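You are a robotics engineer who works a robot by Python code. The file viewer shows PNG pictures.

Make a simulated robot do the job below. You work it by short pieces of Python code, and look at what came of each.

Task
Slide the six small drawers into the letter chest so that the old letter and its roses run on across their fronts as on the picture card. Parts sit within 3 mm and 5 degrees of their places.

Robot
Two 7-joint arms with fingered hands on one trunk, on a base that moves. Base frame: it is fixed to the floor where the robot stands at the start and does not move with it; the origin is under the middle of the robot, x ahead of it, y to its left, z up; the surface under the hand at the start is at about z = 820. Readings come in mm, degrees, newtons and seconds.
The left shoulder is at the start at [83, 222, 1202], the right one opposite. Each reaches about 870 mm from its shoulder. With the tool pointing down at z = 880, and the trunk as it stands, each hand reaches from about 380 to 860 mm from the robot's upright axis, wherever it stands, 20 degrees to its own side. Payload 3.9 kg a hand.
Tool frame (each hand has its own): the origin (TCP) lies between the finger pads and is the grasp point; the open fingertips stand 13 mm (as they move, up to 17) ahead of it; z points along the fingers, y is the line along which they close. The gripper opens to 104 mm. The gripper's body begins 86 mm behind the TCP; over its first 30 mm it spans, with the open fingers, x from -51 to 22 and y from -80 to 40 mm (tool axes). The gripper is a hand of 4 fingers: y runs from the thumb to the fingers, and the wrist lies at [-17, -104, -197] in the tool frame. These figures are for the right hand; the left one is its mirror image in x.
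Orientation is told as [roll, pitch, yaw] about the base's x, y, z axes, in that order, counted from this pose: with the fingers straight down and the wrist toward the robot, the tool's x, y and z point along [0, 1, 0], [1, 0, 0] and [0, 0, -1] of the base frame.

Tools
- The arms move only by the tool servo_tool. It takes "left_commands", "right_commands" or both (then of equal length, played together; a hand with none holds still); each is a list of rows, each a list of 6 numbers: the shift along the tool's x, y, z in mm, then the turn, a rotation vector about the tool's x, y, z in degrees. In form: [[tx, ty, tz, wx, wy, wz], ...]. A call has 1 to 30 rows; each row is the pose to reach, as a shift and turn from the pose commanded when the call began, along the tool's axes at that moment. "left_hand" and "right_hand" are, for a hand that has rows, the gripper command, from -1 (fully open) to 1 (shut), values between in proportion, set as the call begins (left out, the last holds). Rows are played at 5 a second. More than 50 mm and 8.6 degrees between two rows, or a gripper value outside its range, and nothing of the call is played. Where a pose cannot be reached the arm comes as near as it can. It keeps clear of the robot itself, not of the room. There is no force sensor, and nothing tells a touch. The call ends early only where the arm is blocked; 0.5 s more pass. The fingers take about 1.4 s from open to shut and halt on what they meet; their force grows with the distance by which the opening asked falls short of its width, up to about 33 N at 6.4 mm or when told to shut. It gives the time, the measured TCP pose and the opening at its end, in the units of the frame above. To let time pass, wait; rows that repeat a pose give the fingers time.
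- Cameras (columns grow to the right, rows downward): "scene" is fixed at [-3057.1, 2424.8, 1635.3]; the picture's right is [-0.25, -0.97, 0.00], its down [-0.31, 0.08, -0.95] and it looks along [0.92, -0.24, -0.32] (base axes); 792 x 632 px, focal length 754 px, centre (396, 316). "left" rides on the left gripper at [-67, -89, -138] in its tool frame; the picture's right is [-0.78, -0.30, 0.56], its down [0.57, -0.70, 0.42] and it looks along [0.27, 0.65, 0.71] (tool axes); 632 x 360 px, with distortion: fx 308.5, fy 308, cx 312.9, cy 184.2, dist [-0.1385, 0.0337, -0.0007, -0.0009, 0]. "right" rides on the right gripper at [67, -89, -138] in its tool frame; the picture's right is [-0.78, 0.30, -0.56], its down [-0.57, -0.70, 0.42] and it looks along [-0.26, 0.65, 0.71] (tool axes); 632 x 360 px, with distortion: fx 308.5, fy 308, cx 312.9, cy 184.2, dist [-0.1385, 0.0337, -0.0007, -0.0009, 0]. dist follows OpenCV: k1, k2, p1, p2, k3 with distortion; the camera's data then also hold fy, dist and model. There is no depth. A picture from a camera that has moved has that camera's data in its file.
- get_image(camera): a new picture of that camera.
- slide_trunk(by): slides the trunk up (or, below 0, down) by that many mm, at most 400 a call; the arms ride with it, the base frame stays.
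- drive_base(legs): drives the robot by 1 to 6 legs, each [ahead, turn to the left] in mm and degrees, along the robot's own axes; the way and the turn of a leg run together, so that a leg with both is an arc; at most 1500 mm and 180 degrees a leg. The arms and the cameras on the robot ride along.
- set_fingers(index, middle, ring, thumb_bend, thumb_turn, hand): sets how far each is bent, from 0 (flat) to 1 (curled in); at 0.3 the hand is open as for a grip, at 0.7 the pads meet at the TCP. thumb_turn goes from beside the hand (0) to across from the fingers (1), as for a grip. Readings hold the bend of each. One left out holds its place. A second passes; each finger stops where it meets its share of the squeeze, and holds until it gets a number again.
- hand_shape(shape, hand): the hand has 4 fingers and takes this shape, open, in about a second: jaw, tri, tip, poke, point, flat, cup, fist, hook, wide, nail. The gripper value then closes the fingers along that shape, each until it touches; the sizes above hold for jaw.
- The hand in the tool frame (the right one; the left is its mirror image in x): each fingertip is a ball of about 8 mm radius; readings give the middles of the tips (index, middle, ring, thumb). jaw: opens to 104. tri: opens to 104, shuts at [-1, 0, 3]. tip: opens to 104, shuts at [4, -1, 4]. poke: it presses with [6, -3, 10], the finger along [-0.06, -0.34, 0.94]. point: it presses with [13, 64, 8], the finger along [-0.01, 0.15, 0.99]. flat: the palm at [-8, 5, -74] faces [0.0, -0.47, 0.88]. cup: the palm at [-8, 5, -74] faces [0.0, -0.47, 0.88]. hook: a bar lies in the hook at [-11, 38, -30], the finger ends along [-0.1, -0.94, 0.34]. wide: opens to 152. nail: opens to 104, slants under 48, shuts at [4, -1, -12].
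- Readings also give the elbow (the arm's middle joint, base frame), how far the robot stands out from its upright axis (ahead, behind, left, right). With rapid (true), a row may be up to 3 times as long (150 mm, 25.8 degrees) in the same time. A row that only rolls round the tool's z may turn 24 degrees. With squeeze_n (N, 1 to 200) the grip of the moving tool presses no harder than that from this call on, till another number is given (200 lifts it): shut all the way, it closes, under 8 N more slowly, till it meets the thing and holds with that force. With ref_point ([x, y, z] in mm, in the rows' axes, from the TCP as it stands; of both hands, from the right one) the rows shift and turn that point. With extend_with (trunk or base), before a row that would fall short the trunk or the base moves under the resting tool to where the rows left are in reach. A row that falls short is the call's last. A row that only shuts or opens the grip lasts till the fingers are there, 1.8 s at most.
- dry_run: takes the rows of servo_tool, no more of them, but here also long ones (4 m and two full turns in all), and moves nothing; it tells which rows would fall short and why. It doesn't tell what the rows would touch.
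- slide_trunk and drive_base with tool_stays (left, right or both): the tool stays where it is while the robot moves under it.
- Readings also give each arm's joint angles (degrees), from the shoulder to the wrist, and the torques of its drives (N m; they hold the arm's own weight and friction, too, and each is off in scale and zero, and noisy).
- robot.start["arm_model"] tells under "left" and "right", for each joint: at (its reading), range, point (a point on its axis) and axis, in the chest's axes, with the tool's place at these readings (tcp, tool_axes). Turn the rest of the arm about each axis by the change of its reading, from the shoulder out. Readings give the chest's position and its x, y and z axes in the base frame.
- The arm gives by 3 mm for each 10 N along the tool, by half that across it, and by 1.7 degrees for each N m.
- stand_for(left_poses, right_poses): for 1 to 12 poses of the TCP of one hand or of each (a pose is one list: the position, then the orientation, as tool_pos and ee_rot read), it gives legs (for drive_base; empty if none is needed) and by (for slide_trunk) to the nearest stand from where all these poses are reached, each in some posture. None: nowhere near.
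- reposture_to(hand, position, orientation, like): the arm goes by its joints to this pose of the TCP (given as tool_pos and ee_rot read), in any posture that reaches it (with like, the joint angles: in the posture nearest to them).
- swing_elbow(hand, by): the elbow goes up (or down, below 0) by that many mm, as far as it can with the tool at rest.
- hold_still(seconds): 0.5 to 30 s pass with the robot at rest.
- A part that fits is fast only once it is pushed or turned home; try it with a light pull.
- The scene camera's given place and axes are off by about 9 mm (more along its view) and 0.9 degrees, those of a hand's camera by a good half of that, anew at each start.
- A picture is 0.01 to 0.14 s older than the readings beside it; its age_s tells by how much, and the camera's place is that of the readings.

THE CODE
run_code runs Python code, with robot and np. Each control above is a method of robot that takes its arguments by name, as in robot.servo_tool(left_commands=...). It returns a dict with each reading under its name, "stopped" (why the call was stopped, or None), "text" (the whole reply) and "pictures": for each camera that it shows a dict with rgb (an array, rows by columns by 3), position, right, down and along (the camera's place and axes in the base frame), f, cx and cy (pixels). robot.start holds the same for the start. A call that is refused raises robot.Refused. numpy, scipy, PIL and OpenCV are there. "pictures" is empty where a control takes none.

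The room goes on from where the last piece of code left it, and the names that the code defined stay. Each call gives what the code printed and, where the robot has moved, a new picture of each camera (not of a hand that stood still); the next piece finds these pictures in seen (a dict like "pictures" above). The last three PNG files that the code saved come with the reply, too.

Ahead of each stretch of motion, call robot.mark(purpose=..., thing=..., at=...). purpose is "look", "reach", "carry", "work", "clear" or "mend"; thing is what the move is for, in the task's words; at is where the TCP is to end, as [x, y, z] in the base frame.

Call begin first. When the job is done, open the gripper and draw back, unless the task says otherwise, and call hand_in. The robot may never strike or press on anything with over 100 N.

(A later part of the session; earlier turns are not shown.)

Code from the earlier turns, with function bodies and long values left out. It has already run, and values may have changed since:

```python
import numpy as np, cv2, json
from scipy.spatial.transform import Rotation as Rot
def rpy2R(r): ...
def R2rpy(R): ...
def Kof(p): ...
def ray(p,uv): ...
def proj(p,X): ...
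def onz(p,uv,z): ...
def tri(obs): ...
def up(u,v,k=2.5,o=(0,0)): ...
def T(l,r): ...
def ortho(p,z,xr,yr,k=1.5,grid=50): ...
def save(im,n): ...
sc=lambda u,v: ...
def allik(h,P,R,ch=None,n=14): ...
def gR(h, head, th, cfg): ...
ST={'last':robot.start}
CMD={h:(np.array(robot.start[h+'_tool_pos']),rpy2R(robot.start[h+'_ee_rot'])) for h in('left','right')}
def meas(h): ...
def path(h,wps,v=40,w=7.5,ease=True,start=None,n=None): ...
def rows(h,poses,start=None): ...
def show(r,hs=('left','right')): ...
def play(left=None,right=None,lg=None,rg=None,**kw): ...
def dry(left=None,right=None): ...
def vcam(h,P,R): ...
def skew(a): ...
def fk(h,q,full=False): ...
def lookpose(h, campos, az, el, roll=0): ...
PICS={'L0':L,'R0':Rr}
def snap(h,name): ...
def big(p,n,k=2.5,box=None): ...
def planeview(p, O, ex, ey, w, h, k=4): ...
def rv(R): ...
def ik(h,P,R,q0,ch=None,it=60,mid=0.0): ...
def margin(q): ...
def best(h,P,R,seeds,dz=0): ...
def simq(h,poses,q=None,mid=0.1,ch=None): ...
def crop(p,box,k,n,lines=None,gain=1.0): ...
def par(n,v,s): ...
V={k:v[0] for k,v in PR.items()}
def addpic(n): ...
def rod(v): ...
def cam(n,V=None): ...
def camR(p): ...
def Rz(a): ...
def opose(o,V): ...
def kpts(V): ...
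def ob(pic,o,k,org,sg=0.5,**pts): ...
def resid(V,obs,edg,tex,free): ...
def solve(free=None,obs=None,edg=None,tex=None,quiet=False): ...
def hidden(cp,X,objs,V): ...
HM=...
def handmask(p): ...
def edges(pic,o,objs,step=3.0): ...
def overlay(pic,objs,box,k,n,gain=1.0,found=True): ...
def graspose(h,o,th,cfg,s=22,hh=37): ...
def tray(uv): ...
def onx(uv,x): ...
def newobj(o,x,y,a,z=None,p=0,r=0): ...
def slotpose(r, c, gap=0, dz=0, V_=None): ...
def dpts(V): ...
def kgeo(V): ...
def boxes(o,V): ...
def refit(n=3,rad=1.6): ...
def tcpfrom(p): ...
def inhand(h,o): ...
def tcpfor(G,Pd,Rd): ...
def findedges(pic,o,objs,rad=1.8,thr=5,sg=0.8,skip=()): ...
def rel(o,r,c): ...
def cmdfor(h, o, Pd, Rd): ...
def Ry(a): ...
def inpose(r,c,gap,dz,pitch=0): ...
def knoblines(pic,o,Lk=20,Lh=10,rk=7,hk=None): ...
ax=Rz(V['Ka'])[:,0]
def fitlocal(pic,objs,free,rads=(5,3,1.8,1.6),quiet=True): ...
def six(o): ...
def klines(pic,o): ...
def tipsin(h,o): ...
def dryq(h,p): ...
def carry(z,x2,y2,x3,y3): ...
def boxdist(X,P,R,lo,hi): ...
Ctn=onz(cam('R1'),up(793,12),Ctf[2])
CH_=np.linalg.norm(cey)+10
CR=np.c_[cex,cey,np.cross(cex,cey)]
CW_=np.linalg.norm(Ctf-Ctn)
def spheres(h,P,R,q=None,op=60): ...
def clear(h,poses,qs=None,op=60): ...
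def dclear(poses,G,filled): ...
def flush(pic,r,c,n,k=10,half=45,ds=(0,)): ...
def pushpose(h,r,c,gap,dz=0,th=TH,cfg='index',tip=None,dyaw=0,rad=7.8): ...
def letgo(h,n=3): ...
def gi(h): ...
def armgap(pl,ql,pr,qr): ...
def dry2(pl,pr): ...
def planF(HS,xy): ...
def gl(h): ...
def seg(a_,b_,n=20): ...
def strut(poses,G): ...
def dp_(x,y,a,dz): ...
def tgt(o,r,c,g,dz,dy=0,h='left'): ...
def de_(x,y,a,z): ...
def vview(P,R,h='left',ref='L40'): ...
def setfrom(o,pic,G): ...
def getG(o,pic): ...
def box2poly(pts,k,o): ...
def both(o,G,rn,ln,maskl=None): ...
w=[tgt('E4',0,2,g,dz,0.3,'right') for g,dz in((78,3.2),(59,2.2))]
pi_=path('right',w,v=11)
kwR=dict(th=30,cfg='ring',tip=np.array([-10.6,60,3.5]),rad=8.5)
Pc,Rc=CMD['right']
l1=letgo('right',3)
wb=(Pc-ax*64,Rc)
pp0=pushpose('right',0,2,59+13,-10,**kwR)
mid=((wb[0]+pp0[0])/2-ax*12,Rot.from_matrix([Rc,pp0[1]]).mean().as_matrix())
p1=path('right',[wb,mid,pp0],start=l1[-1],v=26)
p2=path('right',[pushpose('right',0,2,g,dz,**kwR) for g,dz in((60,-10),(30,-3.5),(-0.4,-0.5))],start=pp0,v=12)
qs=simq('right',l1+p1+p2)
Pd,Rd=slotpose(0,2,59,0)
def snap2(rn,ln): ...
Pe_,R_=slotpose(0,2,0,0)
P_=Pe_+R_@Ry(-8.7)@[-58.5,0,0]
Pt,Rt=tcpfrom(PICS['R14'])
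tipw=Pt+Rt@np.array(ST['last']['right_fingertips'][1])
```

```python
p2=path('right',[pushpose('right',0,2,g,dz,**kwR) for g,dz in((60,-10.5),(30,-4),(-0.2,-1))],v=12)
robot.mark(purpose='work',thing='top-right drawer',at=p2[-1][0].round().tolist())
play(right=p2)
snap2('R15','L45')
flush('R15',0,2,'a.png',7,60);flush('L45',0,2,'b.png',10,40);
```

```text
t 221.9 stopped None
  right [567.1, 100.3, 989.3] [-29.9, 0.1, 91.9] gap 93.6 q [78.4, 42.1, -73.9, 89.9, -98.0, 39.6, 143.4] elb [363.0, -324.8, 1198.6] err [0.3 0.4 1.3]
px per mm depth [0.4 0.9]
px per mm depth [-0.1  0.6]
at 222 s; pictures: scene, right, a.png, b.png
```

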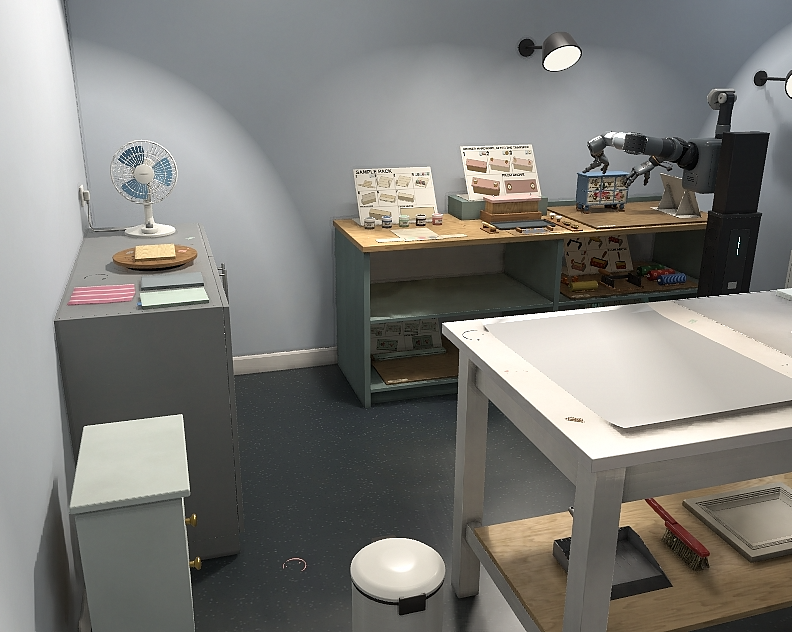

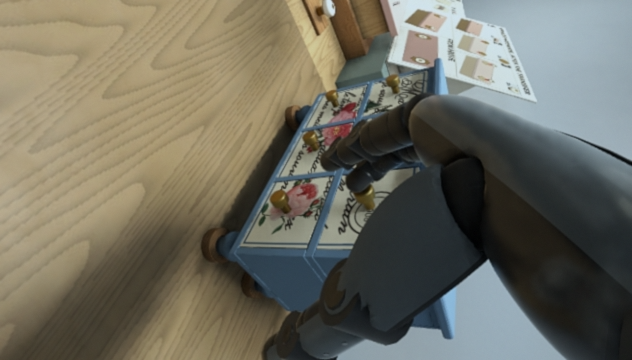

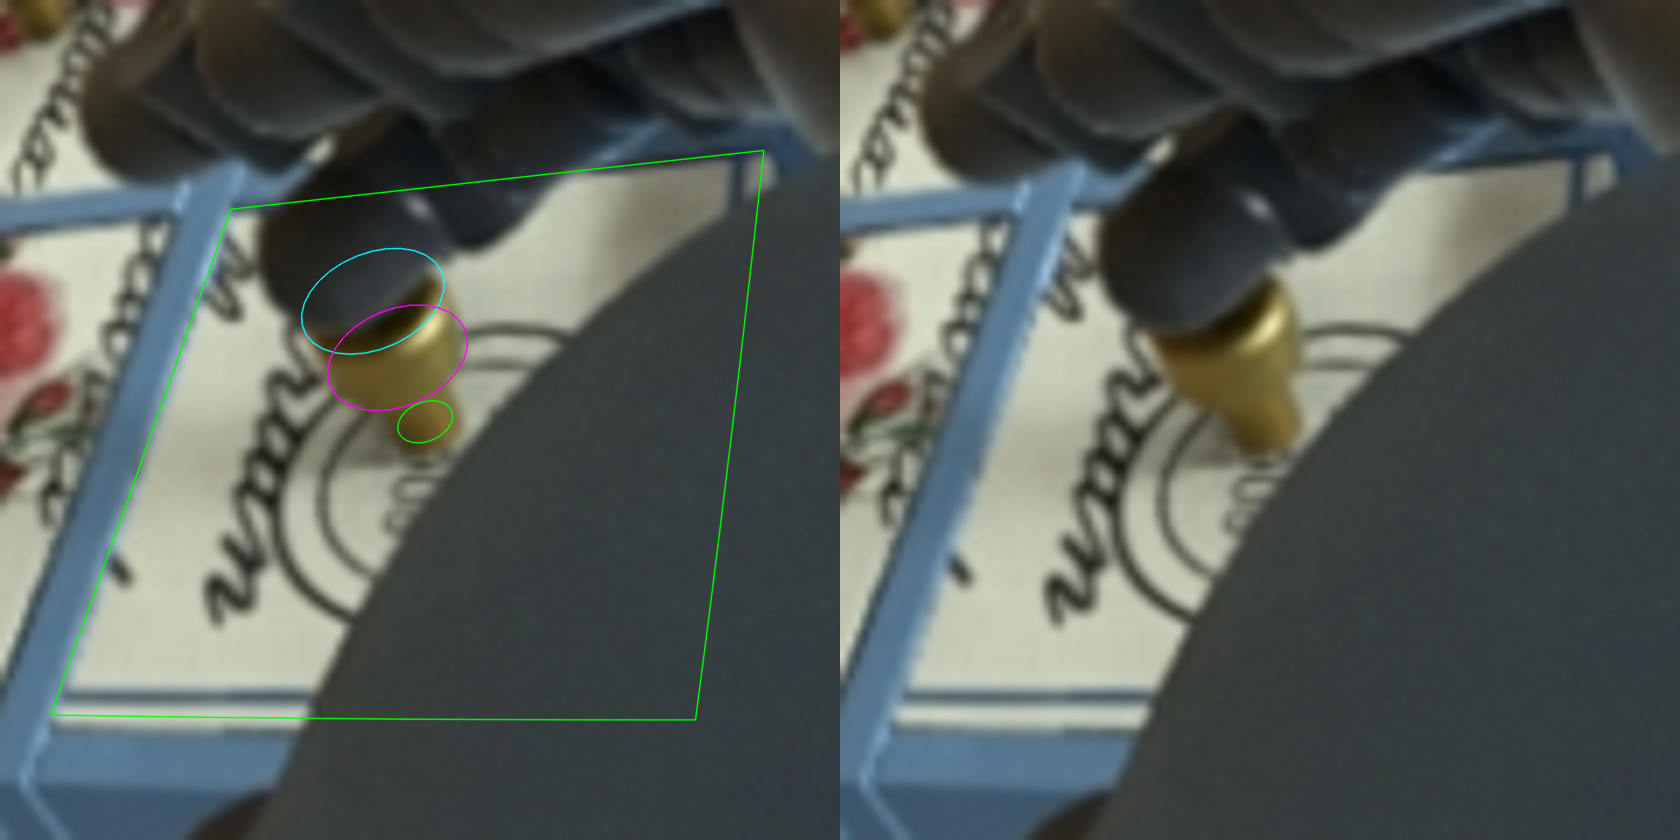

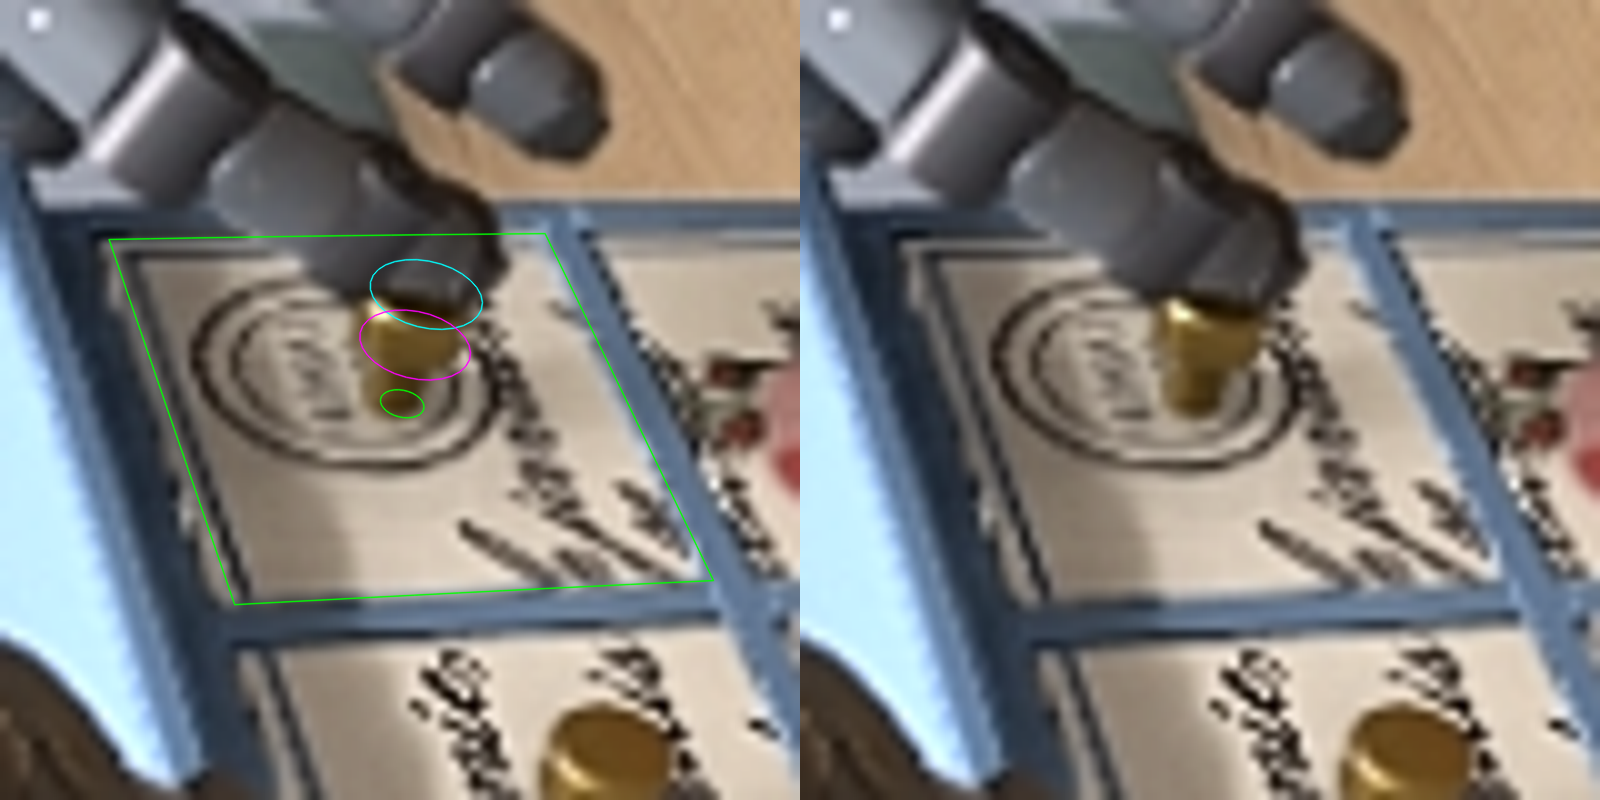

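```python
Pc,Rc=CMD['right'];Pend=np.array([495,85,1065.])
pb=path('right',[(Pc-ax*30+[0,0,4],Rc),(Pend,gR('right',-2,40,'ring'))],v=28,w=6);qb=simq('right',pb)
print(len(pb),qb[-1][0].round(),clear('right',pb[1:],qb[1:]),dryq('right',pb),armgap([CMD['left']],simq('left',[CMD['left']]),pb,qb))
if max(q[1] for q in qb)<1 and 'every row' in dryq('right',pb):
    robot.mark(purpose='clear',thing='letter chest',at=Pend.tolist())
    play(right=pb)
```

```text
6 [  65.   43.  -49.  115. -125.   64.  160.] {} every row is in reach (163, 3, 'finger', 'finger')
t 225.7 stopped None
  right [493.8, 86.0, 1063.4] [-39.9, 0.1, 87.9] gap 93.6 q [80.6, 50.4, -64.0, 115.0, -118.5, 53.1, 169.0] elb [346.0, -357.4, 1225.5] err [-1.2  1.  -1.6]
at 226 s; pictures: scene, right
```

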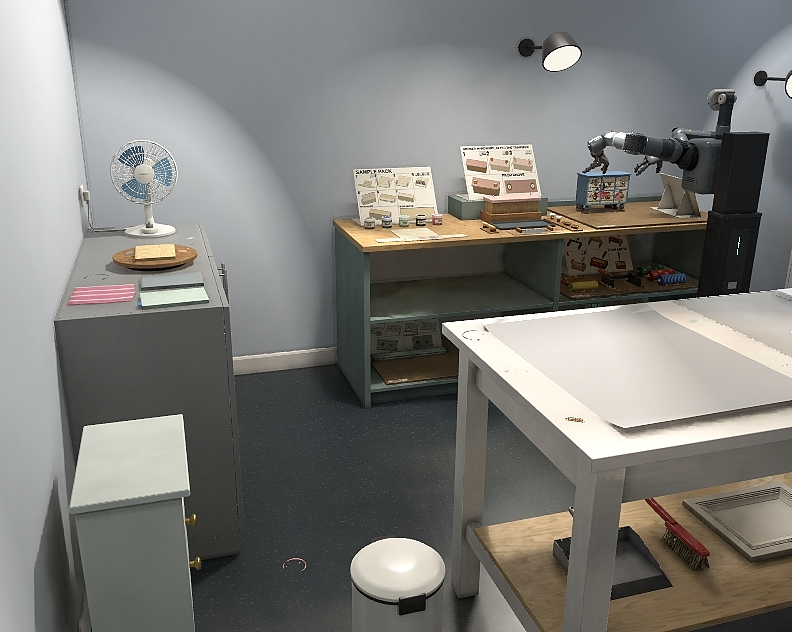

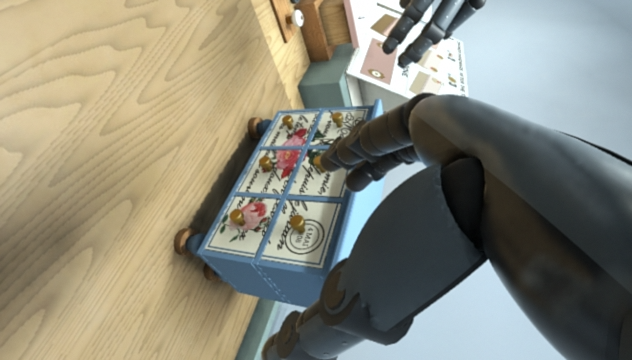

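```python
snap2('R16','L46')
for n in('R16','L46'):
    for i in range(3): par(f'{n}pt{i}',0,1.5);par(f'{n}pr{i}',0,0.25)
PICS['R16']['mask']=[HM['right']]
for rad in(2.5,1.8,1.5):
    for n in('R16','L46'):
        e=findedges(n,'K',['K'],rad=rad);solve(free=[f'{n}p{k}{i}' for k in 'tr' for i in range(3)],obs=[],edg=e,tex=[],quiet=True)
Pk,Rk=opose('K',V);ow,oh,ys,zs=kgeo(V);C_=Pk+Rk@[0,0,(zs[0]+zs[1]+oh)/2]
a=planeview(cam('L46'),C_,-Rk[:,1],-Rk[:,2],275,175,4);b=planeview(cam('R16'),C_,-Rk[:,1],-Rk[:,2],275,175,4)
save(np.vstack([a,b]),'a.png')
save(np.hstack([overlay('L46',['K'],(240,60,490,300),3,None,1.2),overlay('R16',['K'],(150,60,400,300),3,None,1.2)]),'b.png')
Cc=Ctn+CR@[CW_/2,CH_/2,0]
save(np.vstack([planeview(cam(n),Cc,CR[:,0],CR[:,1],CW_,CH_,2.5) for n in('R2','R8')]),'c.png')
```

```text
at 228 s; pictures: a.png, b.png, c.png
```

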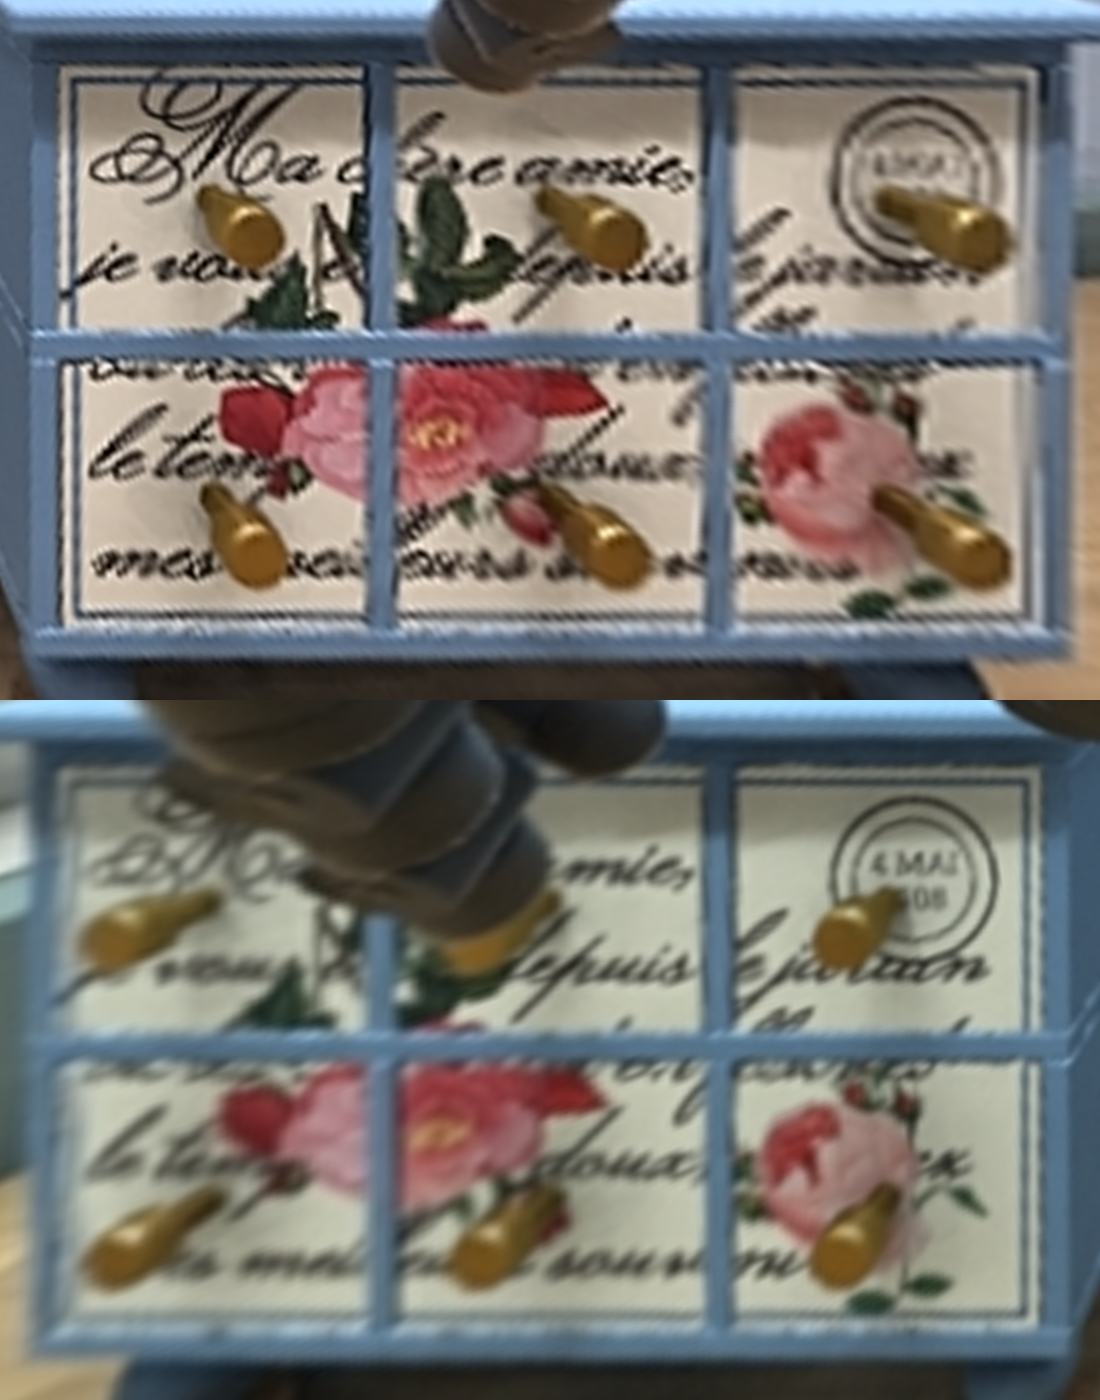

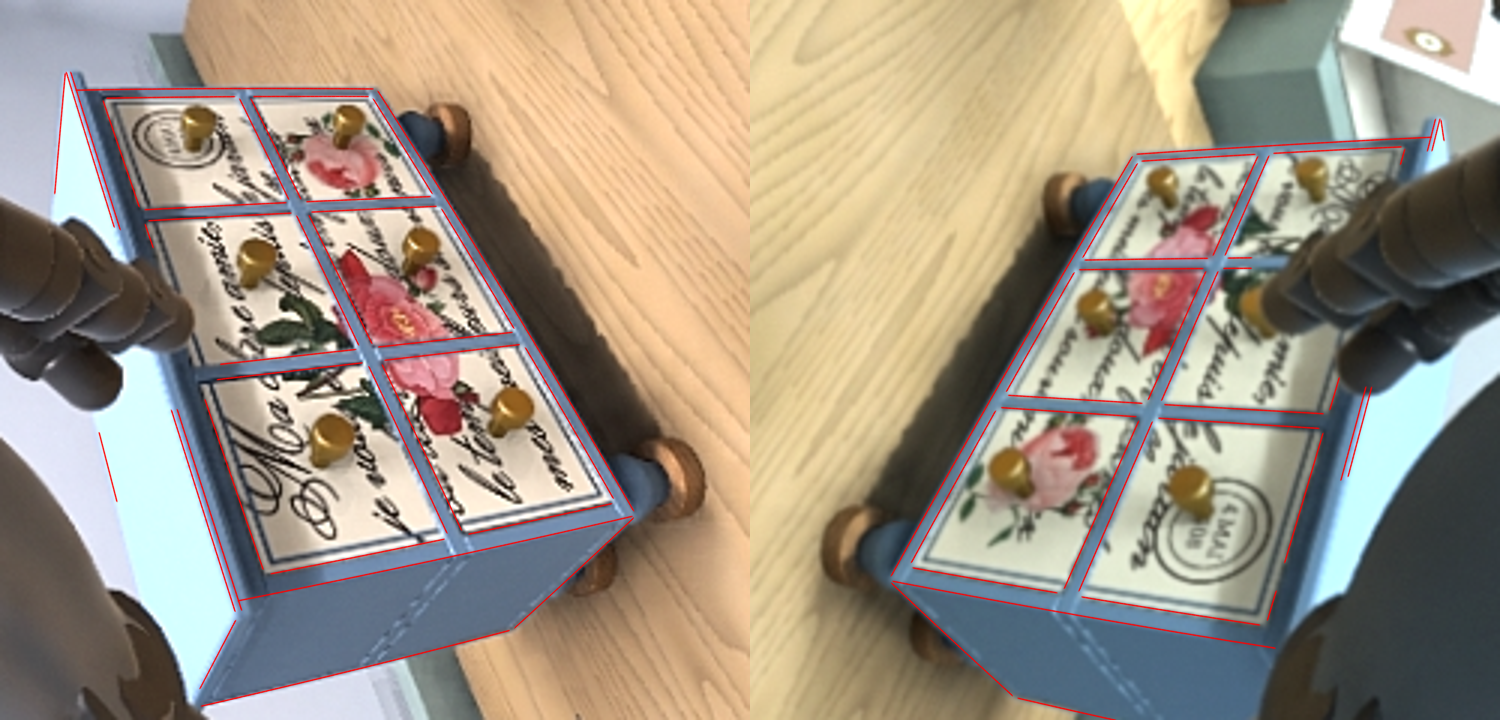

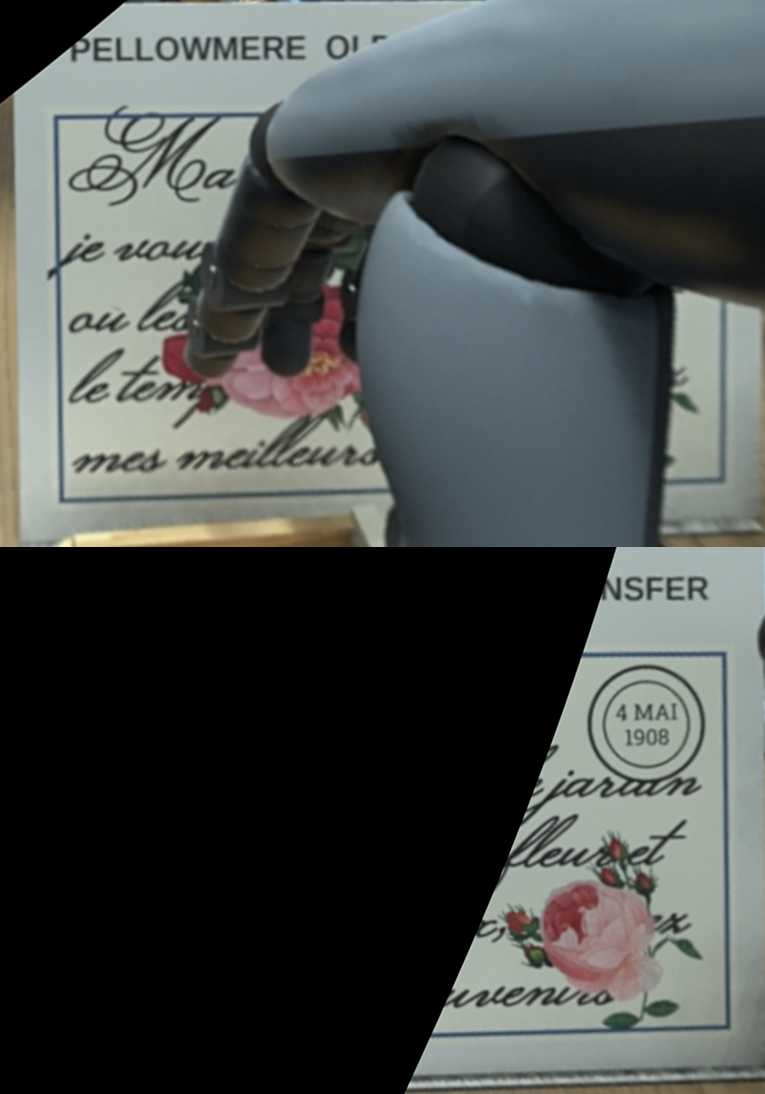

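```python
from scipy.ndimage import gaussian_filter as gf
def pv(n,r,c,d):
    P,R=slotpose(r,c,-d);O=P+R@[0,0,32.6];im=planeview(cam(n),O,-R[:,1],-R[:,2],68,58,2).astype(float)
    xs=(np.arange(136)+.5)/2-34;ys=(np.arange(116)+.5)/2-29;X,Y=np.meshgrid(xs,ys);W=O+X[...,None]*-R[:,1]+Y[...,None]*-R[:,2]
    cp=cam(n)['position'];ok=np.ones(X.shape,bool)
    for t in(0,6,12,19):
        K_=O-R[:,0]*t;v=W-cp;v/=np.linalg.norm(v,axis=2,keepdims=True);ok&=np.linalg.norm(np.cross(K_-cp,v),axis=2)>10
    uv=proj(cam(n),W.reshape(-1,3)).round().astype(int);ok&=(handmask({'hand':PICS[n]['hand']})[uv[:,1].clip(0,359),uv[:,0].clip(0,631)]==0).reshape(X.shape)
    g=im[...,1];return gf(g,1.6)-gf(g,7),ok
for r in range(2):
    for c in range(3):
        ds=np.arange(-5,5.01,.2);sc=[]
        m=pv('L46',r,c,0)[1]&pv('R16',r,c,0)[1]
        for d in ds:
            a=pv('L46',r,c,d)[0][m];b=pv('R16',r,c,d)[0][m];sc.append(np.corrcoef(a,b)[0,1])
        print((r,c),'depth behind face %.1f mm'%ds[np.argmax(sc)],'ncc %.2f'%max(sc),'n',m.sum())
print([round(V[f'{n}p{k}{i}'],2) for n in('R16','L46') for k in 'tr' for i in range(3)])
s1=robot.get_image(camera='scene')['pictures']['scene'];s0=robot.start['pictures']['scene']
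save(np.vstack([crop(s0,(430,130,730,250),4,None),crop(s1,(430,130,730,250),4,None)]),'a.png')
```

```text
(0, 0) depth behind face 0.0 mm ncc 0.79 n 5215
(0, 1) depth behind face 0.0 mm ncc 0.94 n 4963
(0, 2) depth behind face 0.0 mm ncc 0.91 n 10074
(1, 0) depth behind face 0.0 mm ncc 0.86 n 9344
(1, 1) depth behind face 0.0 mm ncc 0.93 n 8900
(1, 2) depth behind face 0.0 mm ncc 0.92 n 9286
[-0.77, 0.23, 0.51, -0.1, -0.12, 0.11, -1.38, 0.58, 0.18, 0.11, 0.06, 0.07]
at 230 s; pictures: a.png
```

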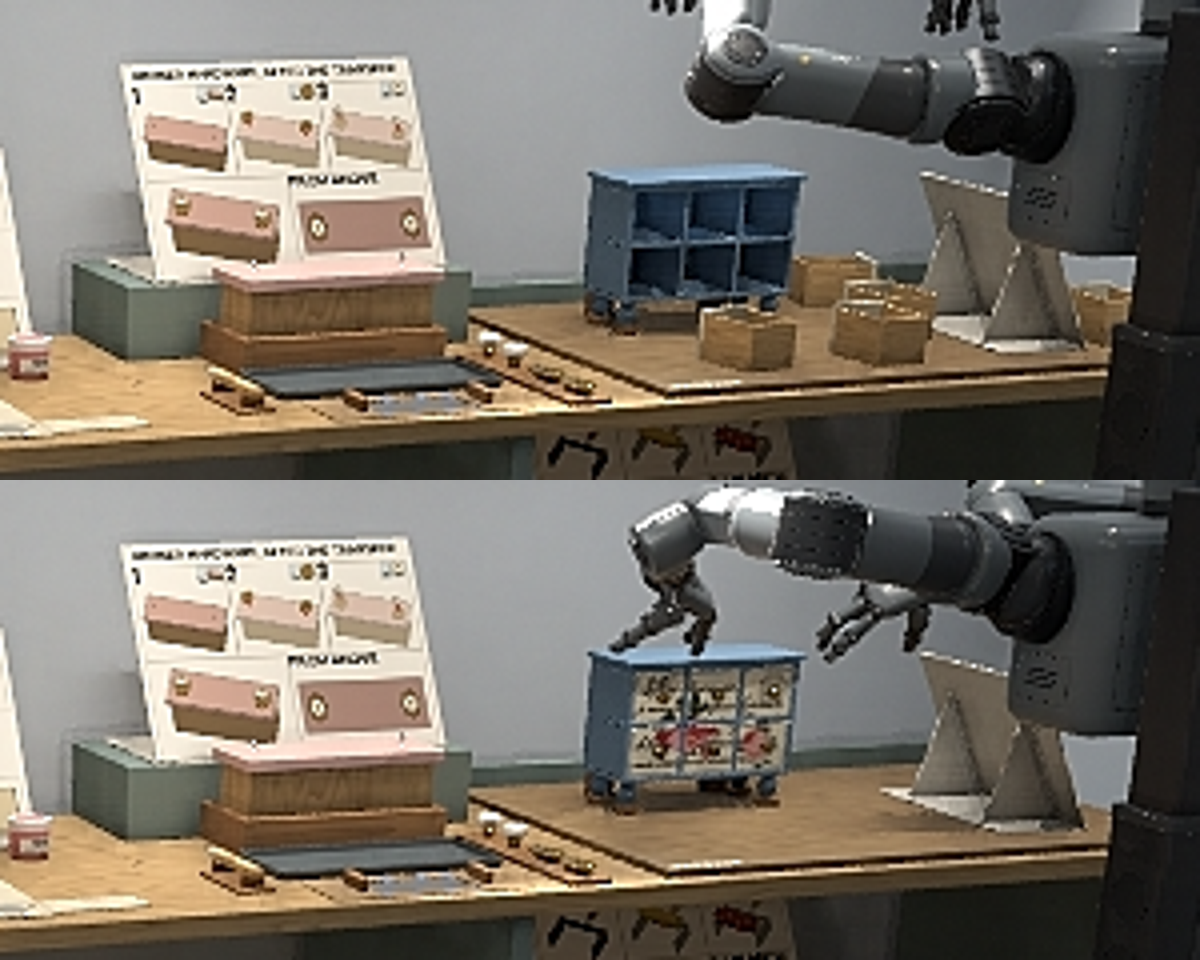

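```python
for r in range(2):
    for c in range(3):
        m=pv('L46',r,c,0)[1]&pv('R16',r,c,0)[1]
        print((r,c),[round(np.corrcoef(pv('L46',r,c,d)[0][m],pv('R16',r,c,d)[0][m])[0,1],2) for d in(-3,-1.5,-.5,-.2,0,.2,.5,1.5,3)])
for h in('left','right'):
    sp=spheres(h,*CMD[h]);X=np.array([s[1] for s in sp]);rr=np.array([s[2] for s in sp])
    print(h,round((boxdist(X,Pk,Rk,[-19,-138,0],[106,138,208])-rr).min()),ST['last'][h+'_fingertips'])
```

```text
(0, 0) [np.float64(0.13), np.float64(0.36), np.float64(0.72), np.float64(0.77), np.float64(0.79), np.float64(0.78), np.float64(0.73), np.float64(0.41), np.float64(0.16)]
(0, 1) [np.float64(0.24), np.float64(0.49), np.float64(0.88), np.float64(0.93), np.float64(0.94), np.float64(0.92), np.float64(0.84), np.float64(0.46), np.float64(0.3)]
(0, 2) [np.float64(-0.01), np.float64(0.3), np.float64(0.82), np.float64(0.9), np.float64(0.91), np.float64(0.88), np.float64(0.79), np.float64(0.28), np.float64(0.04)]
(1, 0) [np.float64(0.16), np.float64(0.45), np.float64(0.79), np.float64(0.84), np.float64(0.86), np.float64(0.86), np.float64(0.83), np.float64(0.53), np.float64(0.12)]
(1, 1) [np.float64(0.3), np.float64(0.58), np.float64(0.89), np.float64(0.93), np.float64(0.93), np.float64(0.92), np.float64(0.86), np.float64(0.53), np.float64(0.22)]
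(1, 2) [np.float64(0.13), np.float64(0.53), np.float64(0.87), np.float64(0.92), np.float64(0.92), np.float64(0.91), np.float64(0.86), np.float64(0.55), np.float64(0.21)]
left 66 [[-11.7, 59.2, 3.3], [10.7, 59.7, 4.9], [30.6, -7.0, -53.9], [0.0, -59.6, 1.4]]
right 72 [[11.7, 59.5, 3.4], [-10.5, 60.0, 3.8], [-29.7, -6.7, -53.8], [0.2, -59.8, 1.0]]
at 230 s; pictures: none, as the robot has not moved
```

Request:
hand_in()

```text
Handed in.
```

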